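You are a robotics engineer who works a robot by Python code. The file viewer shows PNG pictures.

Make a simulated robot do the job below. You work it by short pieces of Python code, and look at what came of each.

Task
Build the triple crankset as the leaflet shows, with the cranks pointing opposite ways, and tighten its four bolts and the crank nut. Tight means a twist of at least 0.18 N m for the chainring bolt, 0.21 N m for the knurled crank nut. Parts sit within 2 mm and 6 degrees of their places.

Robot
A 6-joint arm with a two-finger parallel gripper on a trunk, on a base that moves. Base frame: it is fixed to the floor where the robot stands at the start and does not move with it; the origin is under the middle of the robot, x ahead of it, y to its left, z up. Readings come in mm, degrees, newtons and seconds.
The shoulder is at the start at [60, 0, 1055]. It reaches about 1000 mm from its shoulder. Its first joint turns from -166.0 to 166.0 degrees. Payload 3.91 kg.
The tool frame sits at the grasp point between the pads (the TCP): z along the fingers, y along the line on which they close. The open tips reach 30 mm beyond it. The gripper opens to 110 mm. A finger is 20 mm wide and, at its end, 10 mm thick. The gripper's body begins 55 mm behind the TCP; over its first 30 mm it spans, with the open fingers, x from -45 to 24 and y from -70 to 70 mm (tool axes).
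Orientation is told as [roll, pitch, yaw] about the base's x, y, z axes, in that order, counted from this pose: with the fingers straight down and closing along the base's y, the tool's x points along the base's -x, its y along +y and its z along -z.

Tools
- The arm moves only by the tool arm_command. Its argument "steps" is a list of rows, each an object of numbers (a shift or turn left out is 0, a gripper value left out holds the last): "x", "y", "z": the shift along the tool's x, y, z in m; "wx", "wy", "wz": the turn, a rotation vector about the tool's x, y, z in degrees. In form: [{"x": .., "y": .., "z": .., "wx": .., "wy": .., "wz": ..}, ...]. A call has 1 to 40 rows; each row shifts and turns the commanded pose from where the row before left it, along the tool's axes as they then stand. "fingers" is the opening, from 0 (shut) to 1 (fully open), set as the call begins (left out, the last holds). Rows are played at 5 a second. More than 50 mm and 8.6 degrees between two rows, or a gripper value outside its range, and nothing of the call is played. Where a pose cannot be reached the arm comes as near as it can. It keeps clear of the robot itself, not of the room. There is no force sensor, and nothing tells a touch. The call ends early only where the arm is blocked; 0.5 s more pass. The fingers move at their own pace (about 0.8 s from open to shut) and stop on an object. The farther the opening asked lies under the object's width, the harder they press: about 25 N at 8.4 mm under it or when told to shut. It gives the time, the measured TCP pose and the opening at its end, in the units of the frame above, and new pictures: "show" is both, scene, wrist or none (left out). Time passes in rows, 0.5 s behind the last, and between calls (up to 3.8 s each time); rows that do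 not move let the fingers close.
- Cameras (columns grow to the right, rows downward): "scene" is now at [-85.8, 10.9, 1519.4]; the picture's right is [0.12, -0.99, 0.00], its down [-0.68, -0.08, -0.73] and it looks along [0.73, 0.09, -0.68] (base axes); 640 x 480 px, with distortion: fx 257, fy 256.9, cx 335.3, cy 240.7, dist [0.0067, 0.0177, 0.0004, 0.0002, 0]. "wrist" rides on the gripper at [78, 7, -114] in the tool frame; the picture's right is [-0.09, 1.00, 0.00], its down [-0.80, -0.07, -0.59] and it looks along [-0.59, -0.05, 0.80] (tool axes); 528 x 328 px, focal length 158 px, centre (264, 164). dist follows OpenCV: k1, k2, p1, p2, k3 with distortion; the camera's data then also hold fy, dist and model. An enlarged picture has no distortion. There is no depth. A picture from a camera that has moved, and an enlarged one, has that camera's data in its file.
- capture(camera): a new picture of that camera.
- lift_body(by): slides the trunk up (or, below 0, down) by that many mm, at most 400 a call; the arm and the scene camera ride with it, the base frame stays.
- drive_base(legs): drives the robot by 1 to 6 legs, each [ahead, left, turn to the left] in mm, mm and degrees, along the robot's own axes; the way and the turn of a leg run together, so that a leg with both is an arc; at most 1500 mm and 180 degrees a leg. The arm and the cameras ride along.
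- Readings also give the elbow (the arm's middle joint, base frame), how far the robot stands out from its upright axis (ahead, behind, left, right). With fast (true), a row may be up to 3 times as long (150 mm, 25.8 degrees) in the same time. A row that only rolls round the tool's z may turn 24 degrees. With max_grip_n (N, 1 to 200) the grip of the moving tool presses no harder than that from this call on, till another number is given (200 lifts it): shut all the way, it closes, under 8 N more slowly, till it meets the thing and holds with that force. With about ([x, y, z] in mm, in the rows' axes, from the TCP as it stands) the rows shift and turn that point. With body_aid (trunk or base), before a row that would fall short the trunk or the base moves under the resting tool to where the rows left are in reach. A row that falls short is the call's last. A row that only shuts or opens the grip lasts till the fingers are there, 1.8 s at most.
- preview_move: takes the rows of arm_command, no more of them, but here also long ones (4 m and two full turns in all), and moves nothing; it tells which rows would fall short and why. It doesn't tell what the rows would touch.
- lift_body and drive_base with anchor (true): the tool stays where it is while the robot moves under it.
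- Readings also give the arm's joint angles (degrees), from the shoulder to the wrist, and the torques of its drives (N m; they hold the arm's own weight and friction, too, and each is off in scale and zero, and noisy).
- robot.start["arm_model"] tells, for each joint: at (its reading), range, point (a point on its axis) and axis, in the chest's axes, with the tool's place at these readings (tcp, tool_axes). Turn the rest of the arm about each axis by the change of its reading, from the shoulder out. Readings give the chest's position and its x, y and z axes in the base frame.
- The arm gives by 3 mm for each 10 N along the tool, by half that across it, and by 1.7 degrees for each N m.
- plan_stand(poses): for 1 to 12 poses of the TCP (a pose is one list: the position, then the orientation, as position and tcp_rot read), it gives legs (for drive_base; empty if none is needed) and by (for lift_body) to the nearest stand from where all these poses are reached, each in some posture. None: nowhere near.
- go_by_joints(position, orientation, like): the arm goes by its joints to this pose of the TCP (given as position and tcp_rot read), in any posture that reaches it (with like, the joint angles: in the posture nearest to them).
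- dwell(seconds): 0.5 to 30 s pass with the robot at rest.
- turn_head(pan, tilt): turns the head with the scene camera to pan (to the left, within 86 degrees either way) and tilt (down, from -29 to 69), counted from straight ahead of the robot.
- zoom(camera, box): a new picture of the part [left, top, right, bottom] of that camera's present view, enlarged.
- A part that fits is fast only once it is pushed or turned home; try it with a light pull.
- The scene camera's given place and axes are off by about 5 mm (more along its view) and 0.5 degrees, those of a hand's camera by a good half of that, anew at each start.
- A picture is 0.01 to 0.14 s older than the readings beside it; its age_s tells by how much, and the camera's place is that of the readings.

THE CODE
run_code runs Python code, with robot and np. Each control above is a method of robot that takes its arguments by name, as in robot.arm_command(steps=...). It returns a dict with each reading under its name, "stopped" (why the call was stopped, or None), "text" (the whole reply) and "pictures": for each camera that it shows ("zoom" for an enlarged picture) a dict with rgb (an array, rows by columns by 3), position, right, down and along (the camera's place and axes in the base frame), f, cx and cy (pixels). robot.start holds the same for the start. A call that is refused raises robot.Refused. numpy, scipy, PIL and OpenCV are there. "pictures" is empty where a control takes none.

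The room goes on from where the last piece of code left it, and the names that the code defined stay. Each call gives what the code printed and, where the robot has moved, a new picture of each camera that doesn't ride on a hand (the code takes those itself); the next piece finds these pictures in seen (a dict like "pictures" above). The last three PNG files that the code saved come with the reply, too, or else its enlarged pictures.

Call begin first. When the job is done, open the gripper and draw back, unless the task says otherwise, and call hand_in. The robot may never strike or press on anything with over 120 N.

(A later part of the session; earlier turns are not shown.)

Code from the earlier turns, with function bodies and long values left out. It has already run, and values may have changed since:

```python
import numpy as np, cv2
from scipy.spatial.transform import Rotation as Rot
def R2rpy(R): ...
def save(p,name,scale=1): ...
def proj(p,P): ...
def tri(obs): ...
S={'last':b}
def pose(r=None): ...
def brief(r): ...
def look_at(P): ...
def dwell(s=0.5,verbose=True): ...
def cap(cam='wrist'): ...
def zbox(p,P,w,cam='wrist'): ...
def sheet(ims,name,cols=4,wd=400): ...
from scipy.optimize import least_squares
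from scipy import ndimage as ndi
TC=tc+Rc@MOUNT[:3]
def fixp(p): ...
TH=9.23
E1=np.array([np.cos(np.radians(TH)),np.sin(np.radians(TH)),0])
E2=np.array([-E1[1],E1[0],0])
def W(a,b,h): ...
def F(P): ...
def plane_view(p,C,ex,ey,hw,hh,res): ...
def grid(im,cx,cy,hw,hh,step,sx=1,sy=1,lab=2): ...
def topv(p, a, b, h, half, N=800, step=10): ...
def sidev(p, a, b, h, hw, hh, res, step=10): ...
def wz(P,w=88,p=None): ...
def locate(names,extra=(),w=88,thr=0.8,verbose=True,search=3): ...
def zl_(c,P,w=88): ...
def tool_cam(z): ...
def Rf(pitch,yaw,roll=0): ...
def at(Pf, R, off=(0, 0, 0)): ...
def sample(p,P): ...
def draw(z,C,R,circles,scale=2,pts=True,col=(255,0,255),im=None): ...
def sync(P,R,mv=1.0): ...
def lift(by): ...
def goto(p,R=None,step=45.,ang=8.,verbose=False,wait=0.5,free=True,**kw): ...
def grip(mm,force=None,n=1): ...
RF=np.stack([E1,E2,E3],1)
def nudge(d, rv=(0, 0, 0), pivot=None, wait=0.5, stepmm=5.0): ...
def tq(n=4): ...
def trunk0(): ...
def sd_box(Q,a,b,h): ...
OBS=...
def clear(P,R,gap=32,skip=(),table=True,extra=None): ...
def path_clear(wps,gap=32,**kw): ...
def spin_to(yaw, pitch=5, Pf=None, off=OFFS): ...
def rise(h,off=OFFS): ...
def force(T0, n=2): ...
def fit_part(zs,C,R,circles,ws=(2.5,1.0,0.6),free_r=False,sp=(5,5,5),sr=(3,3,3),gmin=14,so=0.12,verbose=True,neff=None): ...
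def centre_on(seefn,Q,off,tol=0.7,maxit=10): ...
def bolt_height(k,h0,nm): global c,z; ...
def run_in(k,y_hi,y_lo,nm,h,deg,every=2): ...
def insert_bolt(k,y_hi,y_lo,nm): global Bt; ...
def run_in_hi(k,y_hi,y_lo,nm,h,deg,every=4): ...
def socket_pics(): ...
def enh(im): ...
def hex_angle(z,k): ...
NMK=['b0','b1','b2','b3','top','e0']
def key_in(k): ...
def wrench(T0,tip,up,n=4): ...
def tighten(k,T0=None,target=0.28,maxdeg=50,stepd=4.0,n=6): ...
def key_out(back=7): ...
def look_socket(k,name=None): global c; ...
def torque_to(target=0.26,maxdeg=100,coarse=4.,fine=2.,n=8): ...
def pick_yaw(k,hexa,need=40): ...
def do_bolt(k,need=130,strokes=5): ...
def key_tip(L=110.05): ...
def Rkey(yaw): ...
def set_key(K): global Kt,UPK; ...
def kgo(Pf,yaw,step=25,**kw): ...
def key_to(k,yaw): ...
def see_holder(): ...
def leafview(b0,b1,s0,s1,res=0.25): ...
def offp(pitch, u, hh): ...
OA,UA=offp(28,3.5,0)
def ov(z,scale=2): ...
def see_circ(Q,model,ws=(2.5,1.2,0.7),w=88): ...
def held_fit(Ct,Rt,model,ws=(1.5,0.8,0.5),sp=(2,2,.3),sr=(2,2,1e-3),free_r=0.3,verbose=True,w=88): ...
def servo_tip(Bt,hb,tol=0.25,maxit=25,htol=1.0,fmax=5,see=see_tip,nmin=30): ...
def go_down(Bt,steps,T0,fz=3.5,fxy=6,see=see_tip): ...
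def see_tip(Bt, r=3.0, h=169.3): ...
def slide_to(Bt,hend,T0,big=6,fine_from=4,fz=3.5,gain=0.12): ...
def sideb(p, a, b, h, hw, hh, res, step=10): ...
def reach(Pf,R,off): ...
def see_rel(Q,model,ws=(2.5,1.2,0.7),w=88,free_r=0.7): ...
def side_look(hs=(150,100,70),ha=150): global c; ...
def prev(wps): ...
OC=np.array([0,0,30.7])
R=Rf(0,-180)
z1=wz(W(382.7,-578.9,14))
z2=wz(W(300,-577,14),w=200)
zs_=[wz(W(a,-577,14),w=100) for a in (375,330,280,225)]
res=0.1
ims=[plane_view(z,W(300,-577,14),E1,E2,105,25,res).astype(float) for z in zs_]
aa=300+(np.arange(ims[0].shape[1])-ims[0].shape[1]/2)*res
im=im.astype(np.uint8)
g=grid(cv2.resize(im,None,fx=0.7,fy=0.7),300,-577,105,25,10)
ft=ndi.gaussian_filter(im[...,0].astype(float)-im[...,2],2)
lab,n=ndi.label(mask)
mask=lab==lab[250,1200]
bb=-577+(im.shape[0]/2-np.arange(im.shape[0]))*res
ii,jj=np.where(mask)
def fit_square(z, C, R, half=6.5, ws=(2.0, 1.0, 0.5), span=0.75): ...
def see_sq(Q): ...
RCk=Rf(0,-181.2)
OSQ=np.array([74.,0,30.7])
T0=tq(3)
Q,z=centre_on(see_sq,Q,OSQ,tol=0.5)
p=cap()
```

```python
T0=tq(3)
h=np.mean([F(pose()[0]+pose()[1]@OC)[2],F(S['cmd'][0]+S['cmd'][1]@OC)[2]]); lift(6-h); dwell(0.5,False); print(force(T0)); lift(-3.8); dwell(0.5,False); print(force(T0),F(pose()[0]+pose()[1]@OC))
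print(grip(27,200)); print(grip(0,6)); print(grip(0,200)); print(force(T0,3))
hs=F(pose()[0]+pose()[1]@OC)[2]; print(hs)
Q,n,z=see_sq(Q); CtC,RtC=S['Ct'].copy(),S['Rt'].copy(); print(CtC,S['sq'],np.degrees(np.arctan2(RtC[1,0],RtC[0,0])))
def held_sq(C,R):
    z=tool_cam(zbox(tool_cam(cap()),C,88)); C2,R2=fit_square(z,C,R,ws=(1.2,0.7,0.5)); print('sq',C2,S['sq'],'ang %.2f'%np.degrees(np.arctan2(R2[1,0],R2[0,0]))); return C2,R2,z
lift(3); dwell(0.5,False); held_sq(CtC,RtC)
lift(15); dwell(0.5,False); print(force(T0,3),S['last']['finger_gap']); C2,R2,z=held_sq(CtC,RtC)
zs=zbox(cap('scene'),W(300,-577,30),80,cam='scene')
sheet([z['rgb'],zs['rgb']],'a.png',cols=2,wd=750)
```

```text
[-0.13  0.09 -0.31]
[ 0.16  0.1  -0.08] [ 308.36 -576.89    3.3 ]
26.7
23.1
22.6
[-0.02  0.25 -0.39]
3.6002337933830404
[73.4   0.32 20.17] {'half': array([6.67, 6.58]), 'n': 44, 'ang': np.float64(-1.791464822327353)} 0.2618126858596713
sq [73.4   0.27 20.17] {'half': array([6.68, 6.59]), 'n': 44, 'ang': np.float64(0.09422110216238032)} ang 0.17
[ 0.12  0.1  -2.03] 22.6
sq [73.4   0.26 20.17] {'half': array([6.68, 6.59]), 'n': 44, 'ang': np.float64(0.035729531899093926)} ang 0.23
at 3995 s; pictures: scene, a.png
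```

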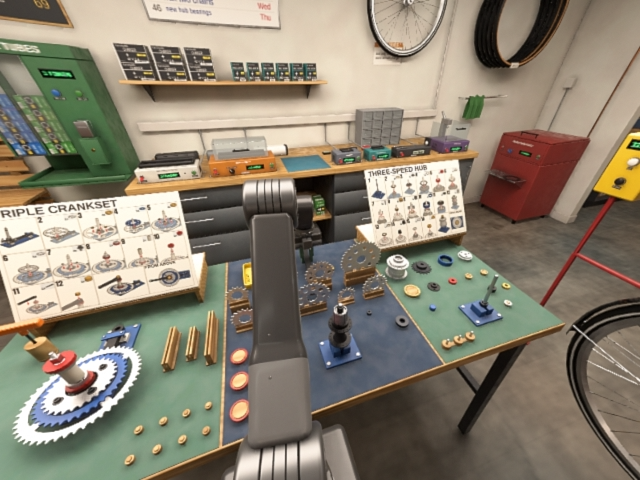

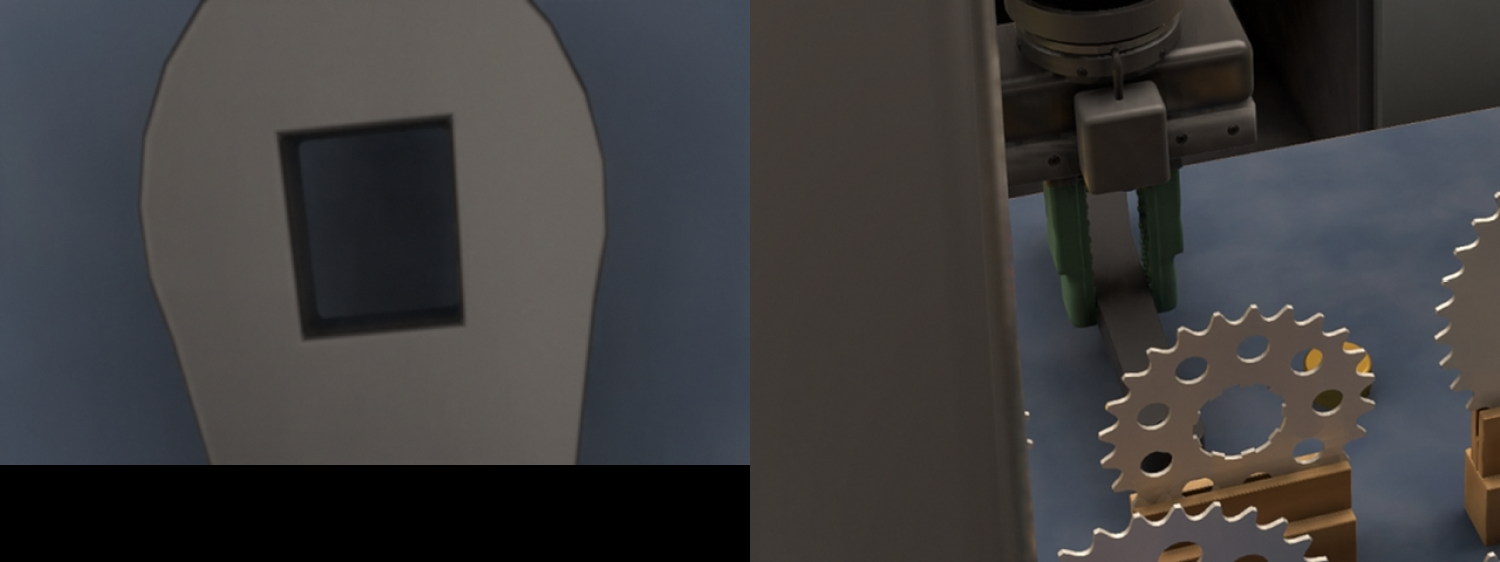

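```python
trunk0(); dwell(0.5,False); sync(*pose())
nudge([8,0,0],wait=0); rise(250,OC); OBS.pop('crank')
spin_to(-150,pitch=0,Pf=[200,-520,255],off=OC)
spin_to(-90,pitch=0,Pf=[100,-430,255],off=OC)
spin_to(90,pitch=0,Pf=[50,-350,255],off=OC)
C2,R2,z=held_sq(CtC,RtC)
spin_to(180,pitch=0,Pf=[-40,-200,240],off=OC)
R180=Rf(0,180); BC_=CtC+[0,0,14]
goto(at([0,-42,225],R180,BC_),R180,step=20,wait=0); goto(at([0,-42,182],R180,BC_),R180,step=10)
print(brief(S['last']))
C2,R2,z=held_sq(CtC,RtC)
sc=look_at(W(-40,0,160)); zs=zbox(sc,W(-40,0,160),170,cam='scene')
sheet([z['rgb'],zs['rgb']],'a.png',cols=2,wd=750)
```

```text
sq [73.42  0.14 20.17] {'half': array([6.6, 6.7]), 'n': 44, 'ang': np.float64(0.12174582749669946)} ang 0.14
t=4019.1 p=[452.8, 247.8, 1065.5] rpy=[0.1, -0.2, -170.7] gap=22.6 q=[-61.4, 24.6, 0.0, 90.0, 0.2, 65.4, -119.0] stop=None
sq [73.76  0.74 20.17] {'half': array([5.72, 5.71]), 'n': 44, 'ang': np.float64(0.2368743503243915)} ang 0.02
at 4021 s; pictures: scene, a.png
```

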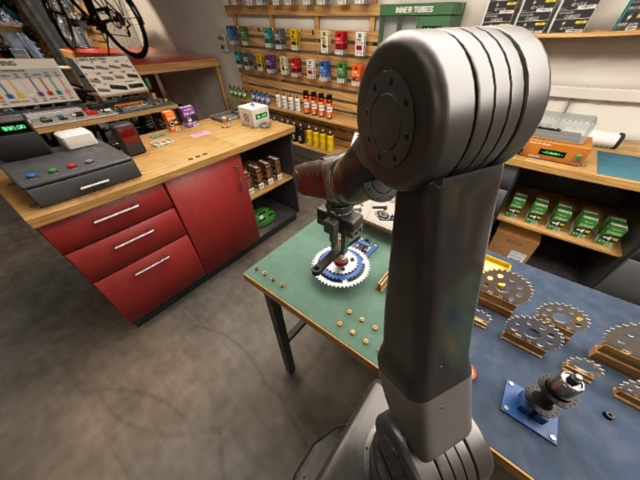

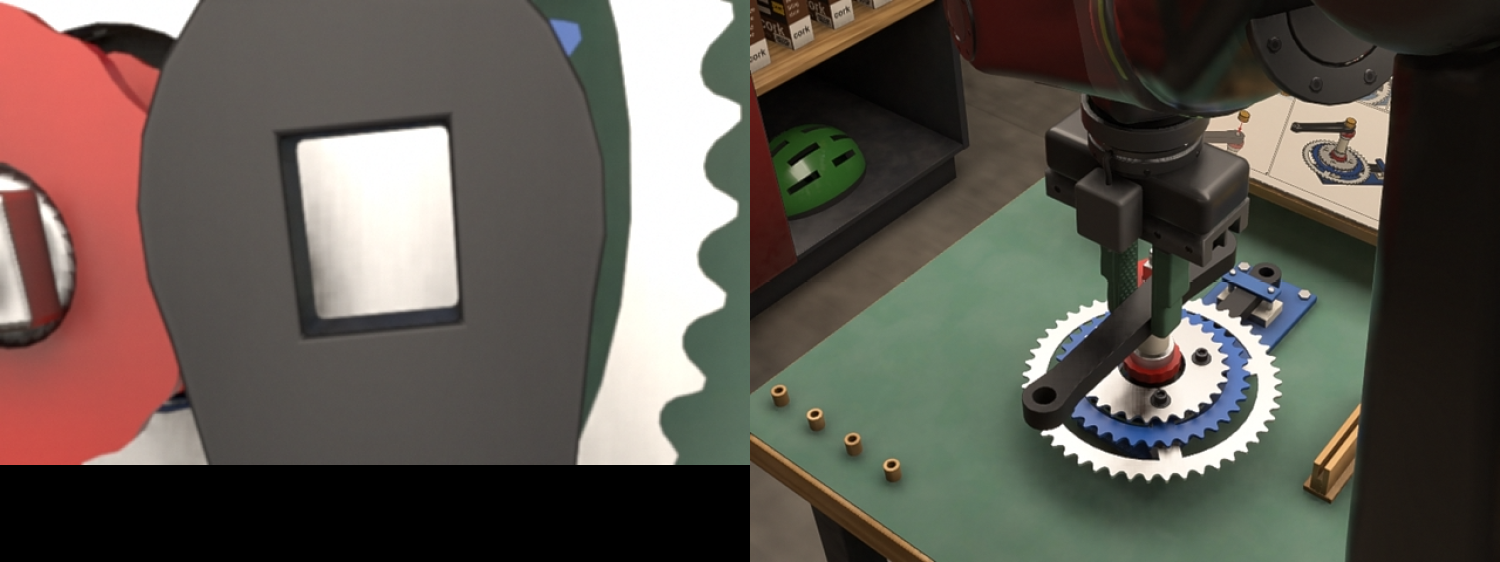

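```python
Cb=TC+(C2-TC)*((CtC[2]+14-TC[2])/(CtC[2]-TC[2])); print(Cb)
BC_=np.array([(Cb[0]+73.42)/2,(Cb[1]+0.2)/2,CtC[2]+14])
R180=Rf(0,180+0.15)
goto(at([0,0,182],R180,BC_),R180,step=10); goto(at([0,0,175],R180,BC_),R180,step=5)
ok,z,C=servo_tip(BC_,175,tol=0.7,htol=2)
if ok:
    lift(-12); dwell(0.5,False)
    ok,z,C=servo_tip(BC_,163,tol=0.22,htol=1.5)
print(R2rpy(pose()[1]),TH)
Rt=S['Rt']; Csq,Rsq=fit_square(z,C-Rt[:,2]*11.1,Rt,half=5.4,ws=(0.6,0.4)); print(S['sq'],np.degrees(np.arctan2(Rsq[1,0],Rsq[0,0])))
save(draw(z,C,Rt,[(0,0,0,3)]),'a.png')
```

```text
[73.47  0.19 34.17]
ok [  0.14   0.01 173.11] [(0.81, 45), (1.14, 45), (0.14, 45)]
ok [ -0.04   0.1  163.11] [(0.24, 45), (0.56, 45), (0.11, 45)]
[   0.2    0.3 -170.7] 9.23
{'half': array([5.68, 5.53]), 'n': 32, 'ang': np.float64(0.5665654673362348)} -0.4976163749204116
at 4030 s; pictures: scene, a.png
```

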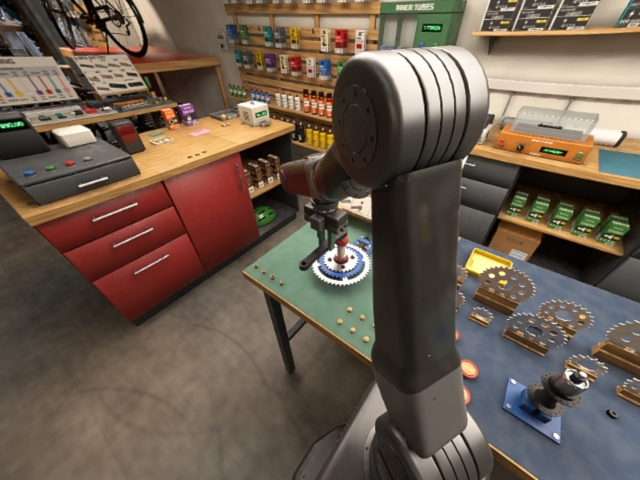

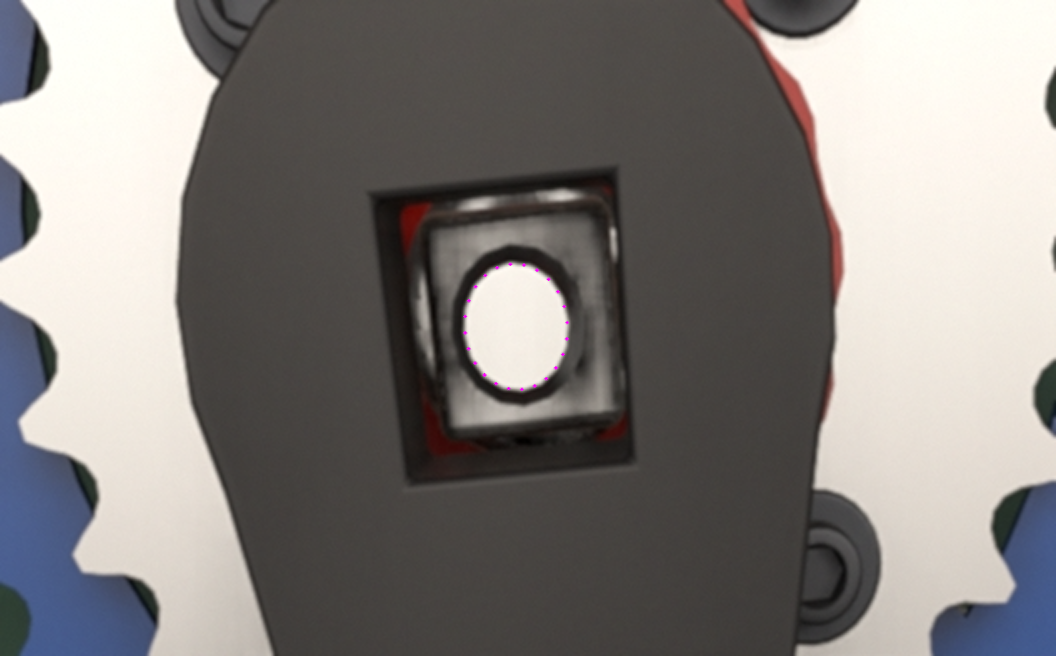

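```python
UPZ=np.array([0,0,-1.]); T0=tq(5)
def crank_state():
    f,tau,_=wrench(T0,BC_,UPZ,3); e,n,z,C=see_tip(BC_); C2,R2=fit_square(z,CtC,RtC,half=6.65,ws=(0.6,0.4))
    print('e',e,n,'f',f,'tau %.2f'%tau,'hole',C2[:2],S['sq']['half'],S['sq']['n']); return e,f,z
for s in [1.5,1.5,1,1,1,1,1,1.5,1.5,1.5,1.5,1.5,1,1,1,1,1,1]:
    lift(-s); dwell(0.5,False); e,f,z=crank_state()
    if f[2]>2.0 or np.hypot(*f[:2])>5: break
save(z,'a.png',1.5)
```

```text
e [  0.1   -0.3  162.11] 45 f [-0.16 -0.07  0.52] tau 0.02 hole [73.48  0.11] [6.68 6.59] 42
e [ -0.39   0.2  159.71] 45 f [-0.03  0.03  0.21] tau -0.01 hole [73.48  0.12] [6.68 6.61] 44
e [ -0.26  -0.14 158.01] 45 f [ 0.1  -0.    0.12] tau 0.01 hole [73.47  0.11] [6.68 6.59] 42
e [ -0.17   0.07 157.81] 45 f [0.02 0.13 0.14] tau -0.01 hole [73.48  0.1 ] [6.68 6.59] 43
e [ -0.03  -0.31 156.81] 45 f [0.01 0.1  0.42] tau 0.00 hole [73.48  0.1 ] [6.68 6.59] 42
e [ -0.49   0.11 156.11] 45 f [-0.04  0.09  0.21] tau -0.01 hole [73.48  0.1 ] [6.69 6.6 ] 44
e [ -0.49   0.1  156.11] 45 f [ 0.15  0.2  -0.14] tau -0.00 hole [73.48  0.09] [6.68 6.61] 44
e [ -0.21   0.16 152.6 ] 45 f [-0.22 -0.92  0.49] tau -0.00 hole [73.48  0.1 ] [6.68 6.6 ] 44
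e [ -0.24   0.15 152.58] 45 f [ 0.92 -1.38  0.93] tau 0.00 hole [73.48  0.11] [6.69 6.6 ] 44
e [ -0.09   0.19 150.23] 45 f [-0.32 -2.3   0.02] tau -0.03 hole [73.47  0.13] [6.68 6.61] 44
e [  0.08   0.14 148.38] 45 f [-0.06 -0.38  0.26] tau -0.03 hole [73.47  0.11] [6.68 6.61] 44
e [ -0.19   0.08 149.06] 45 f [ 0.71 -1.1   0.05] tau -0.01 hole [73.48  0.1 ] [6.69 6.61] 44
e [ -0.22   0.21 145.01] 45 f [ 1.34 -1.43  1.  ] tau -0.05 hole [73.48  0.11] [6.68 6.61] 44
e [ -0.03   0.26 144.03] 45 f [-0.65 -2.28  0.74] tau 0.01 hole [73.47  0.12] [6.68 6.62] 44
e [ -0.21   0.13 145.66] 45 f [ 0.18 -1.    0.16] tau -0.05 hole [73.47  0.13] [6.68 6.62] 44
e [ -0.09   0.01 143.86] 45 f [0.   0.1  0.12] tau -0.00 hole [73.47  0.1 ] [6.68 6.61] 44
e [ -0.19   0.15 142.91] 45 f [ 0.95 -0.8   2.5 ] tau 0.03 hole [73.47  0.1 ] [6.68 6.61] 44
at 4060 s; pictures: scene, a.png
```

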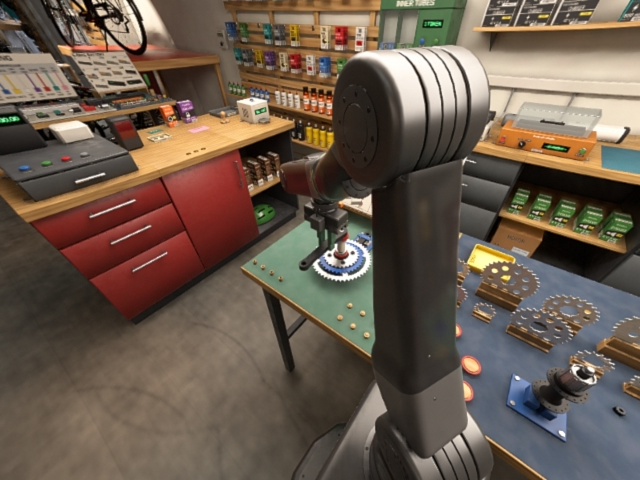

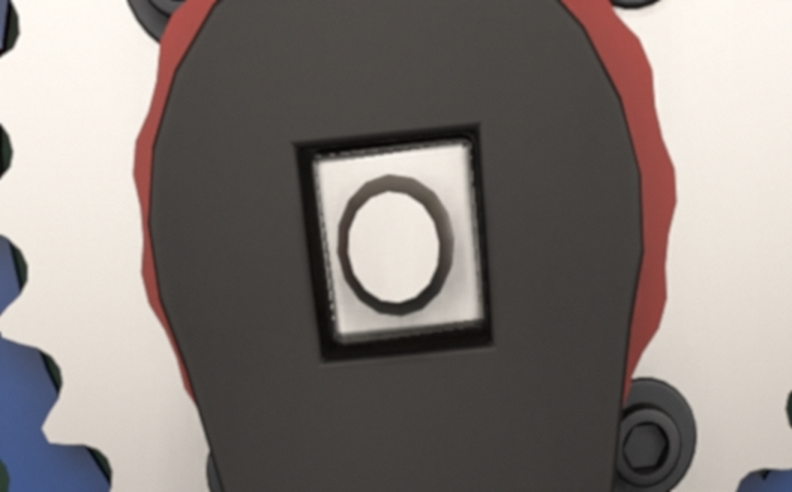

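```python
lift(-1); dwell(0.5,False); crank_state()
lift(-1); dwell(0.5,False); crank_state()
lift(2.2); dwell(0.5,False); crank_state()
zs0=zbox(cap('scene'),W(-70,0,150),110,cam='scene')
print(grip(26,200)); crank_state()
print(grip(42,200)); e,f,z=crank_state()
zs=zbox(cap('scene'),W(-70,0,150),110,cam='scene')
sheet([zs0['rgb'],zs['rgb'],z['rgb']],'a.png',cols=2,wd=750)
```

```text
e [ -0.16   0.05 142.71] 45 f [-0.42  0.3   3.5 ] tau -0.04 hole [73.46  0.01] [6.69 6.62] 44
e [ -0.06   0.06 142.87] 45 f [ 1.17 -1.05  4.15] tau 0.01 hole [73.33 -0.09] [6.74 6.68] 44
e [ -0.2    0.01 142.83] 45 f [ 1.4  -1.44 -0.2 ] tau -0.02 hole [73.33 -0.07] [6.74 6.67] 44
25.7
e [ -0.15  -0.33 142.73] 45 f [-0.4  -0.11  2.09] tau 0.01 hole [73.1   0.24] [6.72 6.12] 41
41.8
e [  0.17   0.3  142.33] 45 f [-0.28  0.25  1.79] tau -0.01 hole [72.75  0.31] [6.72 6.69] 44
at 4068 s; pictures: scene, a.png
```

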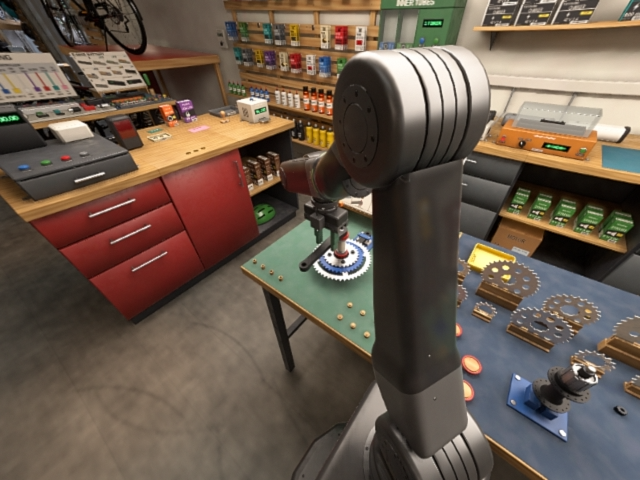

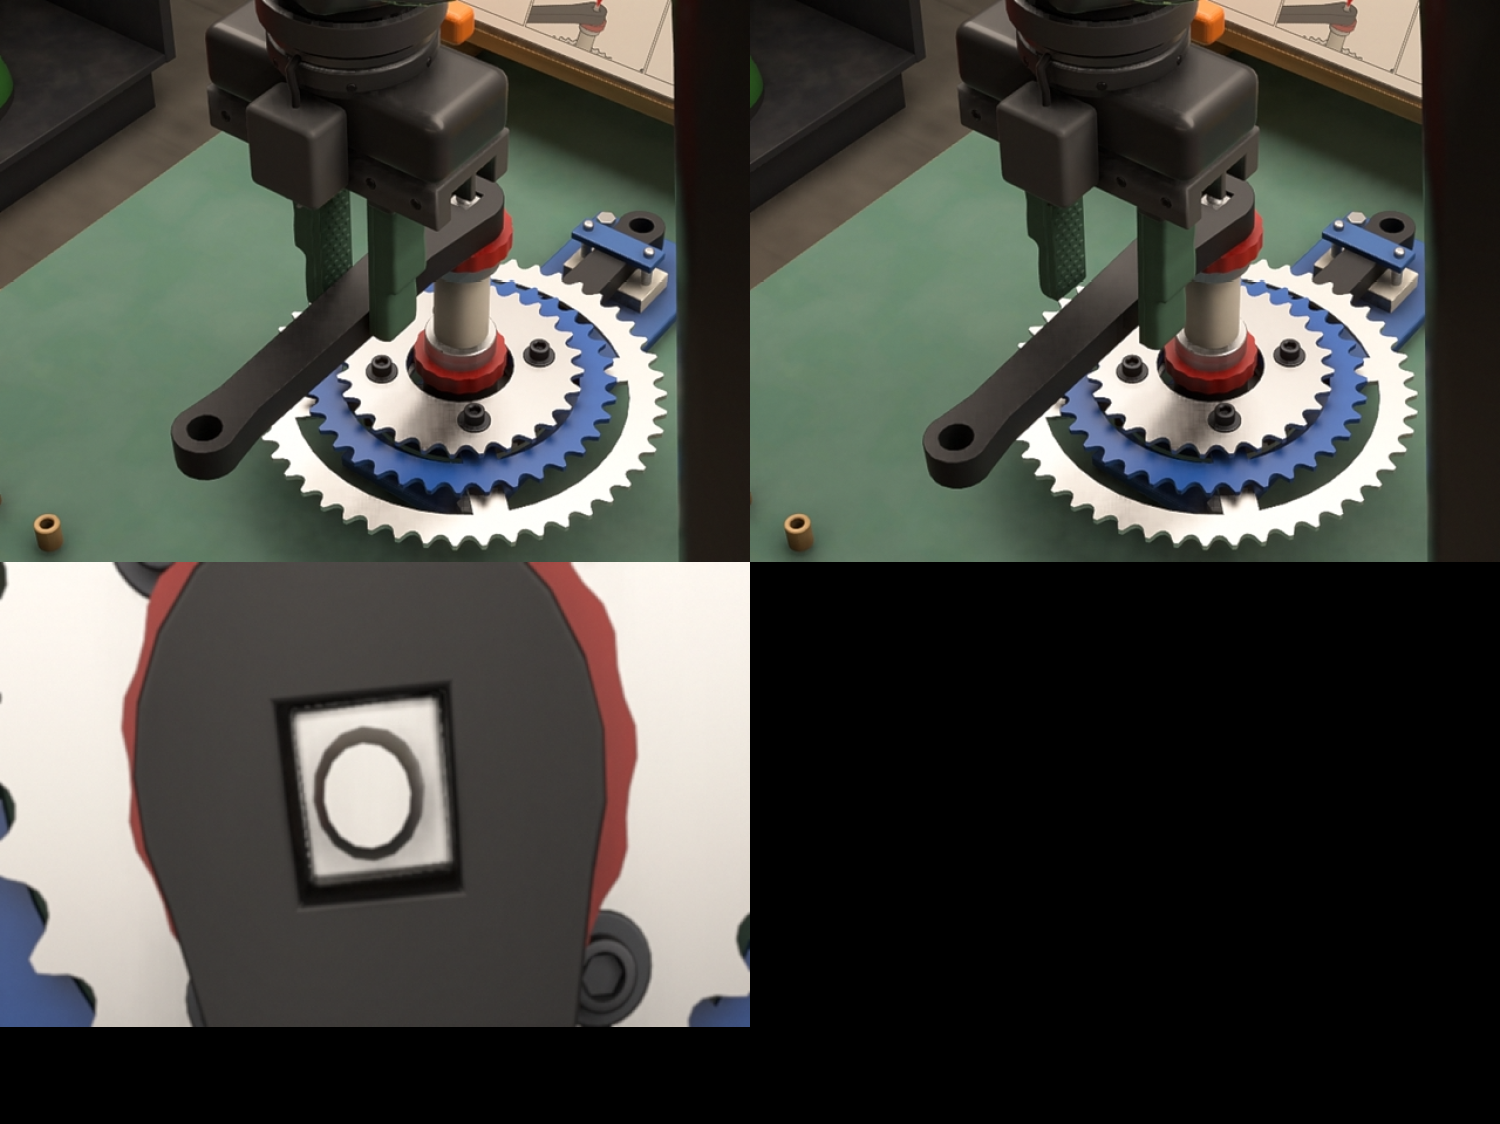

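```python
lift(30); trunk0(); dwell(0.5,False); sync(*pose()); rise(235,OC)
OBS['crank']=lambda Q:sd_box(Q,(-185,19),(-19,19),(130,160))
spin_to(90,pitch=0,Pf=[-60,-70,230],off=OC)
R=Rf(-25,90); P=at([-60,-75,160],R,OC); d=path_clear([tuple(S['cmd'][:2]),(P,R)],gap=42); print(d); assert d[0]>10
goto(P,R,step=15); c=locate(NMK); print(F(c['pose'][0])); CRV=(P,R)
z1=zl_(c,W(0,0,150)); z2=zl_(c,W(-165,0,145)); z3=zl_(c,W(-80,0,145),260)
sheet([z3['rgb'],z1['rgb'],sidev(z1,0,-17.7,150,30,22,0.08,2),sidev(z2,-165,-12.7,145,30,22,0.08,2)],'a.png',cols=2,wd=750)
```

```text
(47.5, 'fingers', 'crank')
loc ['b0', 'b1', 'b2', 'e0'] corr [-0.45  0.86  0.35  0.02  0.1  -0.  ] sd [0.27 0.3  0.31] maxres 0.7 TCP F [-60.71 -88.86 186.89] rpy [ -0.08 -25.19  99.34]
[ -66.4  -203.75  251.58]
at 4077 s; pictures: scene, a.png
```

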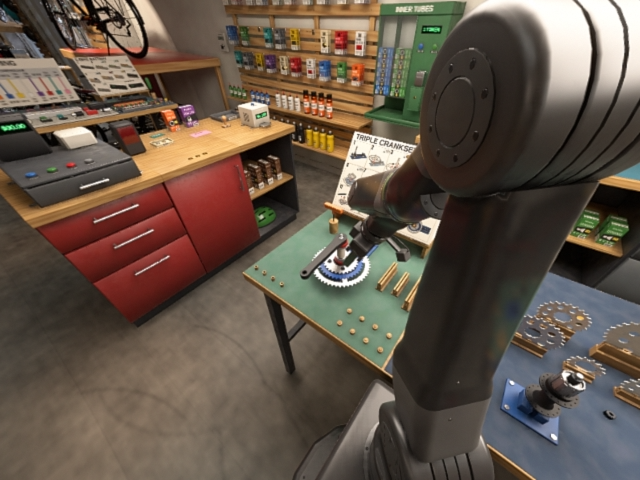

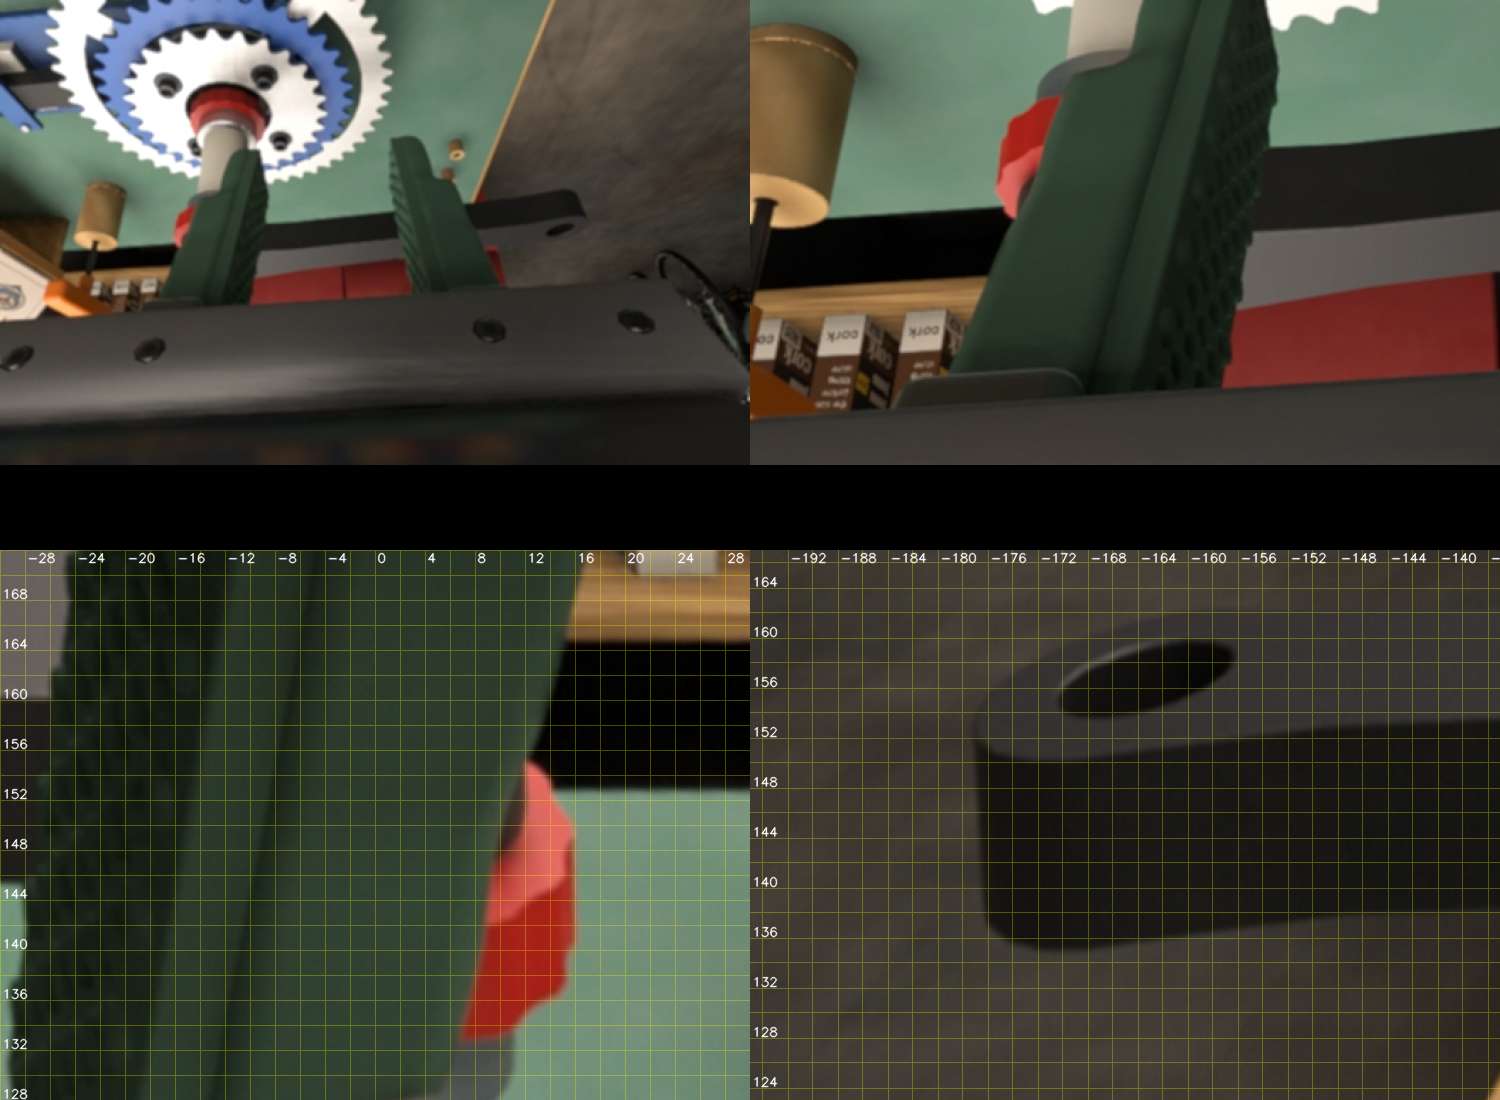

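```python
R=Rf(0,90); goto(at([-60,-100,250],R,OC),R,step=20)
for y in range(-180,160,20):
    R=Rf(0,y); print(y,clear(at([252,-653,4],R,OC),R,gap=38,skip=('nut',)),end=' | ')
print()
spin_to(130,pitch=0,Pf=[100,-450,255],off=OC)
spin_to(135,pitch=0,Pf=[252,-653,240],off=OC)
RN=Rf(0,135); goto(at([252,-653,90],RN,OC),RN,step=20); print(brief(S['last']))
p=fixp(cap()); z=wz(W(252,-653,10))
sheet([p['rgb'],draw(z,W(252,-653,0),RF,[(0,0,15,13),(0,0,0,13)],pts=False)],'a.png',cols=2,wd=750)
```

```text
-180 (41.2, 'conn', 'back') | -160 (28.6, 'conn', 'back') | -140 (21.4, 'conn', 'back') | -120 (19.7, 'body', 'back') | -100 (23.1, 'rail', 'back') | -80 (19.8, 'body', 'back') | -60 (22.1, 'cam', 'back') | -40 (-0.3, 'cam', 'back') | -20 (-0.3, 'cam', 'back') | 0 (6.6, 'cam', 'back') | 20 (-2.4, 'cam', 'back') | 40 (-2.5, 'cam', 'back') | 60 (7.8, 'cam', 'back') | 80 (23.1, 'rail', 'back') | 100 (19.8, 'body', 'back') | 120 (22.2, 'conn', 'back') | 140 (24.9, 'conn', 'back') | 
t=4087.1 p=[871.7, -298.3, 972.6] rpy=[0.1, -0.1, 144.3] gap=41.8 q=[16.8, 54.1, 0.0, 55.3, -0.1, 70.5, -152.1] stop=None
at 4087 s; pictures: scene, a.png
```

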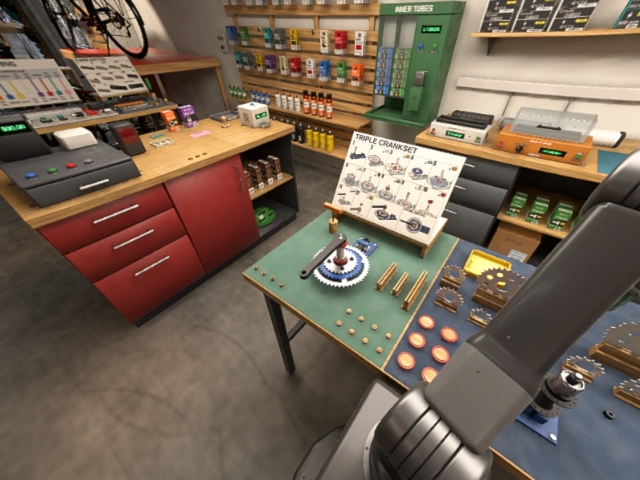

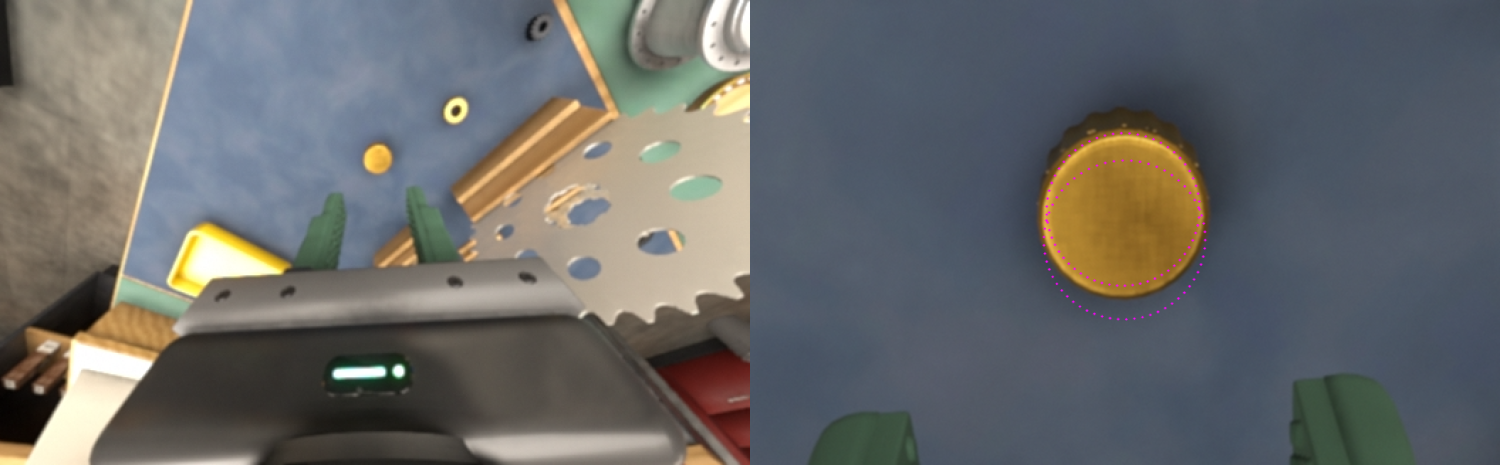

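```python
NUT=[(0,0,0,13.3,-1,list(range(0,360,6)))]
Q=np.array([255.,-656,15]); obsN=[]; ims=[]
for Pf,y,pit in (([255,-656,90],135,0),([255,-656,90],135,25),([235,-636,70],135,-12),([255,-656,40],135,0)):
    R=Rf(pit,y); P=at(Pf,R,OC); d=path_clear([tuple(S['cmd'][:2]),(P,R)],gap=42)
    if d[0]<12: print('skip',d); continue
    goto(P,R,step=15); z=wz(W(*Q))
    C,_=fit_part([z],W(*Q),RF,NUT,ws=(3,1.5,0.8,0.5),sp=(3,3,1e-3),sr=(1e-3,)*3,free_r=1.0,verbose=False,gmin=10)
    print(F(C),S['fit']['rad'],S['fit']['n'],F(z['position'])); obsN.append((z,*proj(z,C)[0])); ims.append(draw(z,C,RF,[(0,0,0,S['fit']['rad'][0])]))
X,e=tri(obsN); print(F(X),e)
sheet(ims,'a.png',cols=2,wd=750)
```

```text
[ 254.5  -656.17   15.  ] [12.87] 58 [ 306.55 -712.2   227.61]
[ 253.99 -656.46   15.  ] [12.92] 60 [ 256.96 -667.93  246.6 ]
[ 254.28 -656.17   15.  ] [12.5] 49 [ 304.41 -713.83  188.98]
[ 253.73 -654.76   15.  ] [12.77] 52 [ 304.4  -712.27  178.81]
[ 254.47 -656.29   16.57] [0.488769621622388, 0.5173252681923589, 0.4449912717420409, 0.9344506239714584]
at 4093 s; pictures: scene, a.png
```

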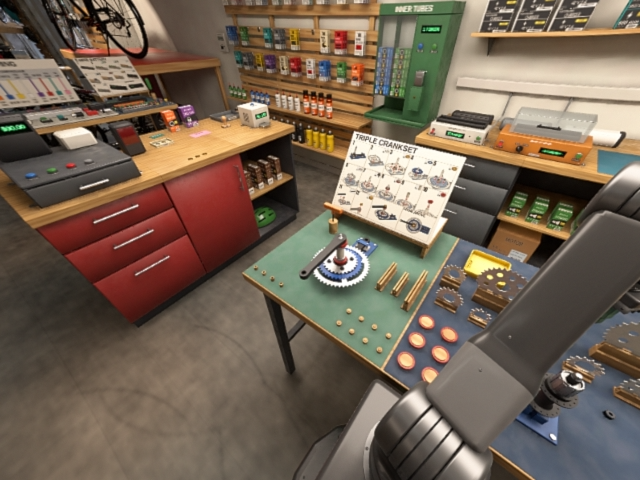

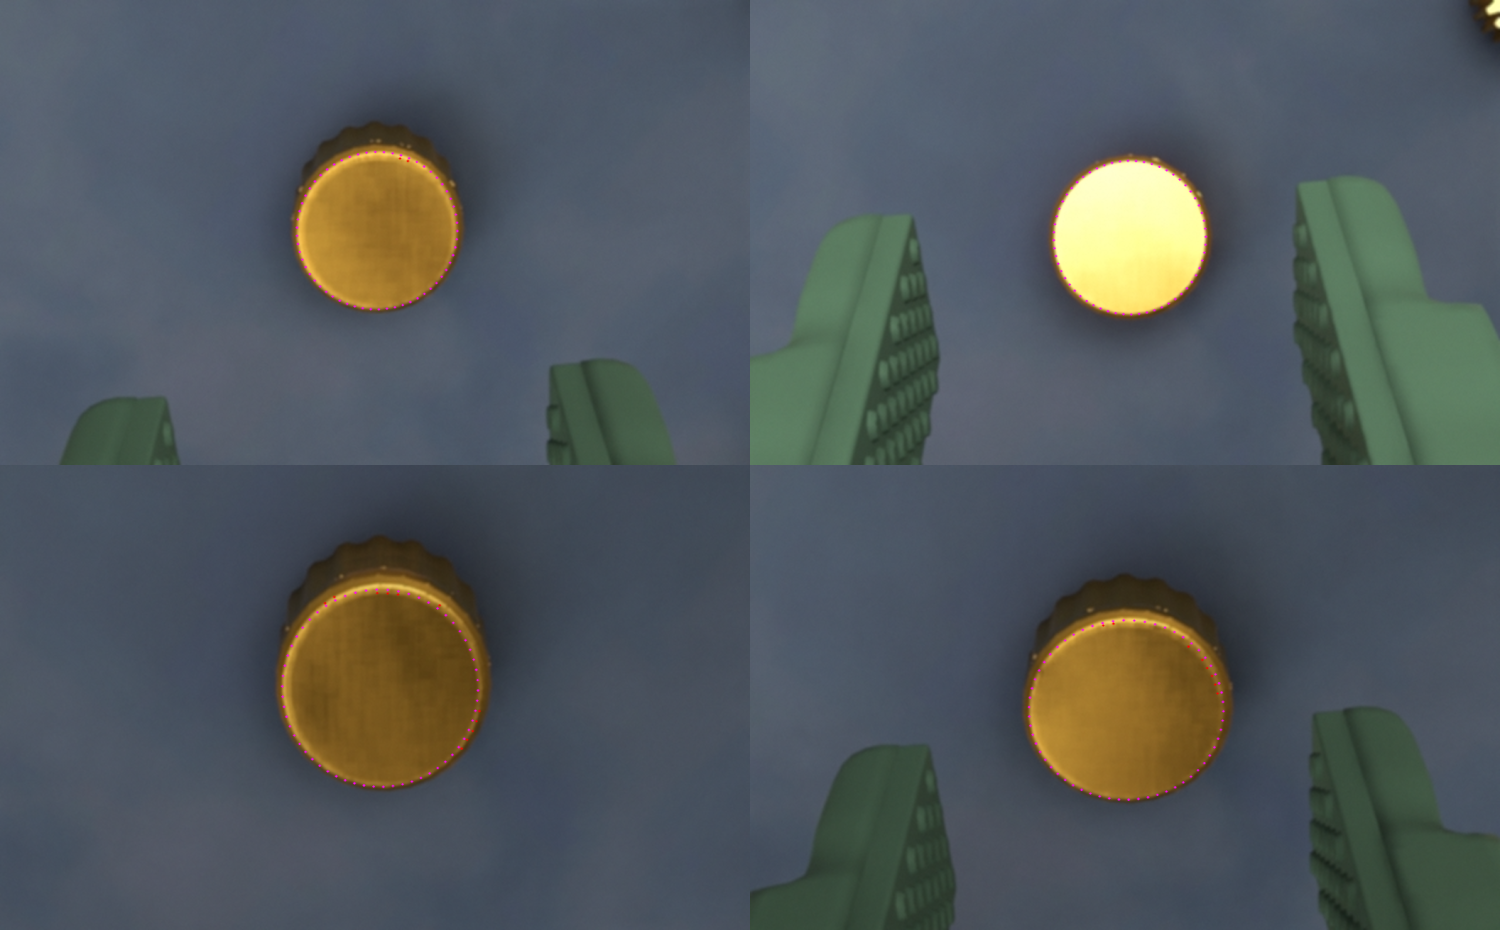

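```python
NUT=[(0,0,0,12.8,-1,list(range(0,360,6)))]
print(grip(37,200))
Q=np.array([254.4,-656.3,16]); lift(-14); dwell(0.5,False)
Q,z=centre_on(lambda Q:see_rel(Q,NUT,ws=(1.5,0.8,0.5),free_r=0.3),Q,OC,tol=0.35)
T0=tq(3); h=np.mean([F(pose()[0]+pose()[1]@OC)[2],F(S['cmd'][0]+S['cmd'][1]@OC)[2]]); lift(4-h); dwell(0.5,False); print(force(T0))
hs=[]
for i in range(1): hs.append(F(pose()[0]+pose()[1]@OC)[2])
print(hs,F(S['cmd'][0]+S['cmd'][1]@OC))
Q,n,z=see_rel(Q,NUT,ws=(1.5,0.8,0.5),free_r=0.3); print(S['Ct'],n,S['fit']['rad'])
X_,Y_,Z_=np.eye(3)
def tview(z,zt,half=18,res=0.05): return grid(plane_view(z,[0,0,zt],Y_,X_,half,half,res),0,0,half,half,2)
sheet([tview(z,34.7),tview(z,18.7)],'a.png',cols=2,wd=750)
```

```text
36.6
centred [ 0.44  0.18 -9.1 ] score 50.00 7
[ 0.11 -0.09 -0.18]
[np.float64(3.700093517452956)] [ 256.25 -656.94    4.51]
[ 0.55  0.16 18.4 ] 55 [12.48]
at 4105 s; pictures: scene, a.png
```

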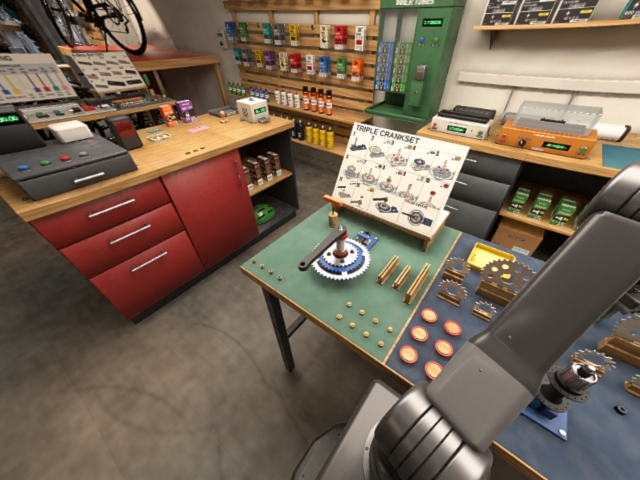

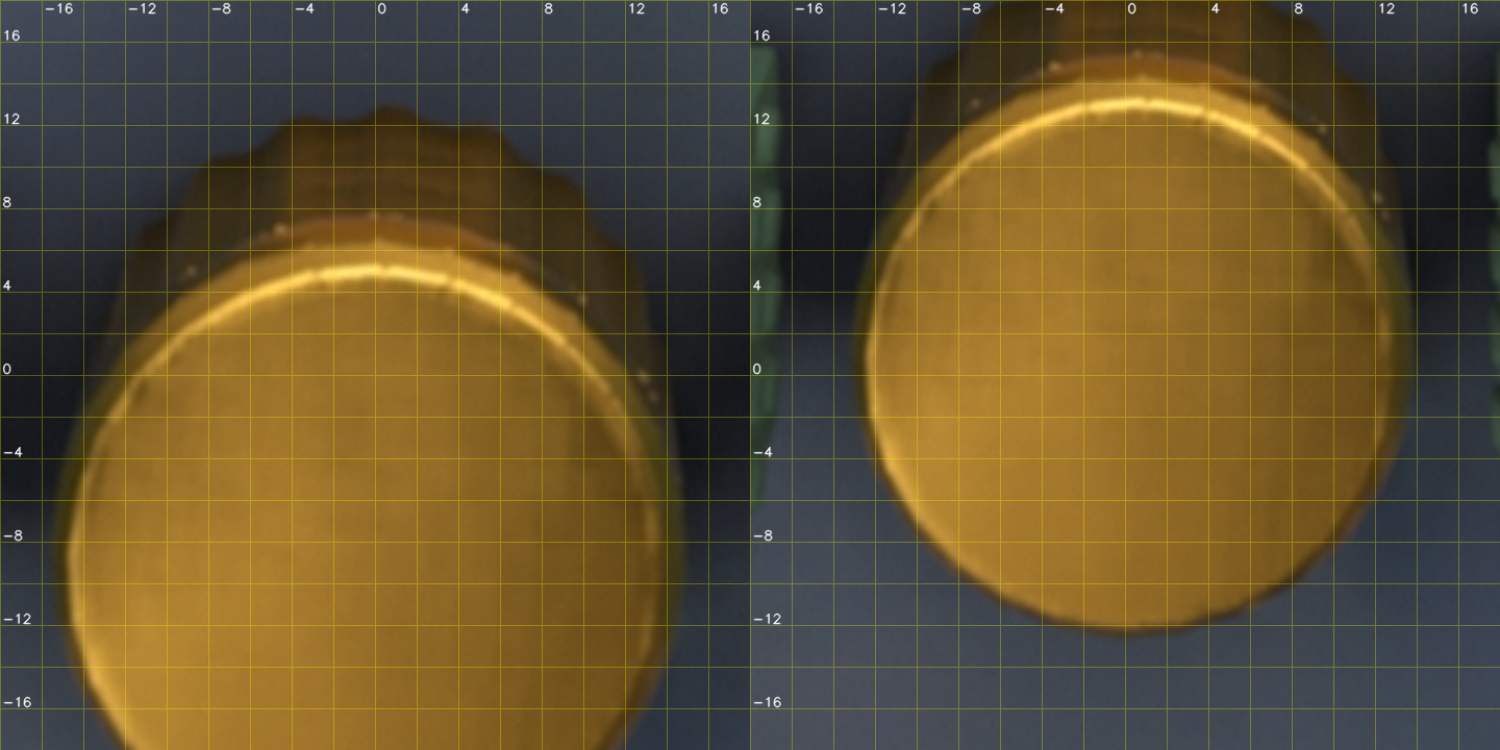

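```python
print(grip(31,200)); print(grip(0,6)); print(grip(0,200)); print(force(T0,3))
hsN=F(pose()[0]+pose()[1]@OC)[2]; print(hsN)
RtN=np.diag([1.,-1,-1])
CtN,_,z0=held_fit(np.array([-0.2,0,19.7]),RtN,NUT,sp=(2,2,1e-3),sr=(1e-3,)*3); print(CtN)
lift(15); dwell(0.5,False); print(force(T0,3),S['last']['finger_gap'])
C2,_,z=held_fit(CtN,RtN,NUT,sp=(2,2,1e-3),sr=(1e-3,)*3)
trunk0(); dwell(0.5,False); sync(*pose()); rise(240,OC); OBS.pop('nut')
spin_to(135,pitch=0,Pf=[100,-400,250],off=OC)
spin_to(135,pitch=0,Pf=[0,-130,230],off=OC)
C3,_,z3=held_fit(CtN,RtN,NUT,sp=(2,2,1e-3),sr=(1e-3,)*3)
sc=look_at(W(0,-130,240)); zs=zbox(sc,W(0,-130,235),50,cam='scene')
sheet([tview(z0,34.7),tview(z3,34.7),zs['rgb']],'a.png',cols=2,wd=750); print(brief(S['last']))
```

```text
30.7
27.5
26.8
[ 0.17 -0.12 -0.24]
3.800233793383086
fit n 60 inl 51 rms 0.09 dx [-0.14 -0.2  -0.    0.   -0.    0.  ] sd [0.03 0.03 0.   0.   0.   0.  ] r [12.53]
[-0.34  0.2  19.7 ]
[ 0.13 -0.06 -0.21] 26.8
fit n 59 inl 52 rms 0.08 dx [ 0.02  0.05 -0.    0.   -0.   -0.  ] sd [0.03 0.03 0.   0.   0.   0.  ] r [12.54]
fit n 59 inl 48 rms 0.11 dx [-0.19 -0.14  0.   -0.   -0.    0.  ] sd [0.03 0.04 0.   0.   0.   0.  ] r [12.75]
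t=4121.8 p=[539.8, 173.8, 1111.1] rpy=[0.1, 0.1, 144.0] gap=26.8 q=[-46.8, 20.3, 0.0, 87.4, 0.0, 72.2, -88.2] stop=None
at 4122 s; pictures: scene, a.png
```

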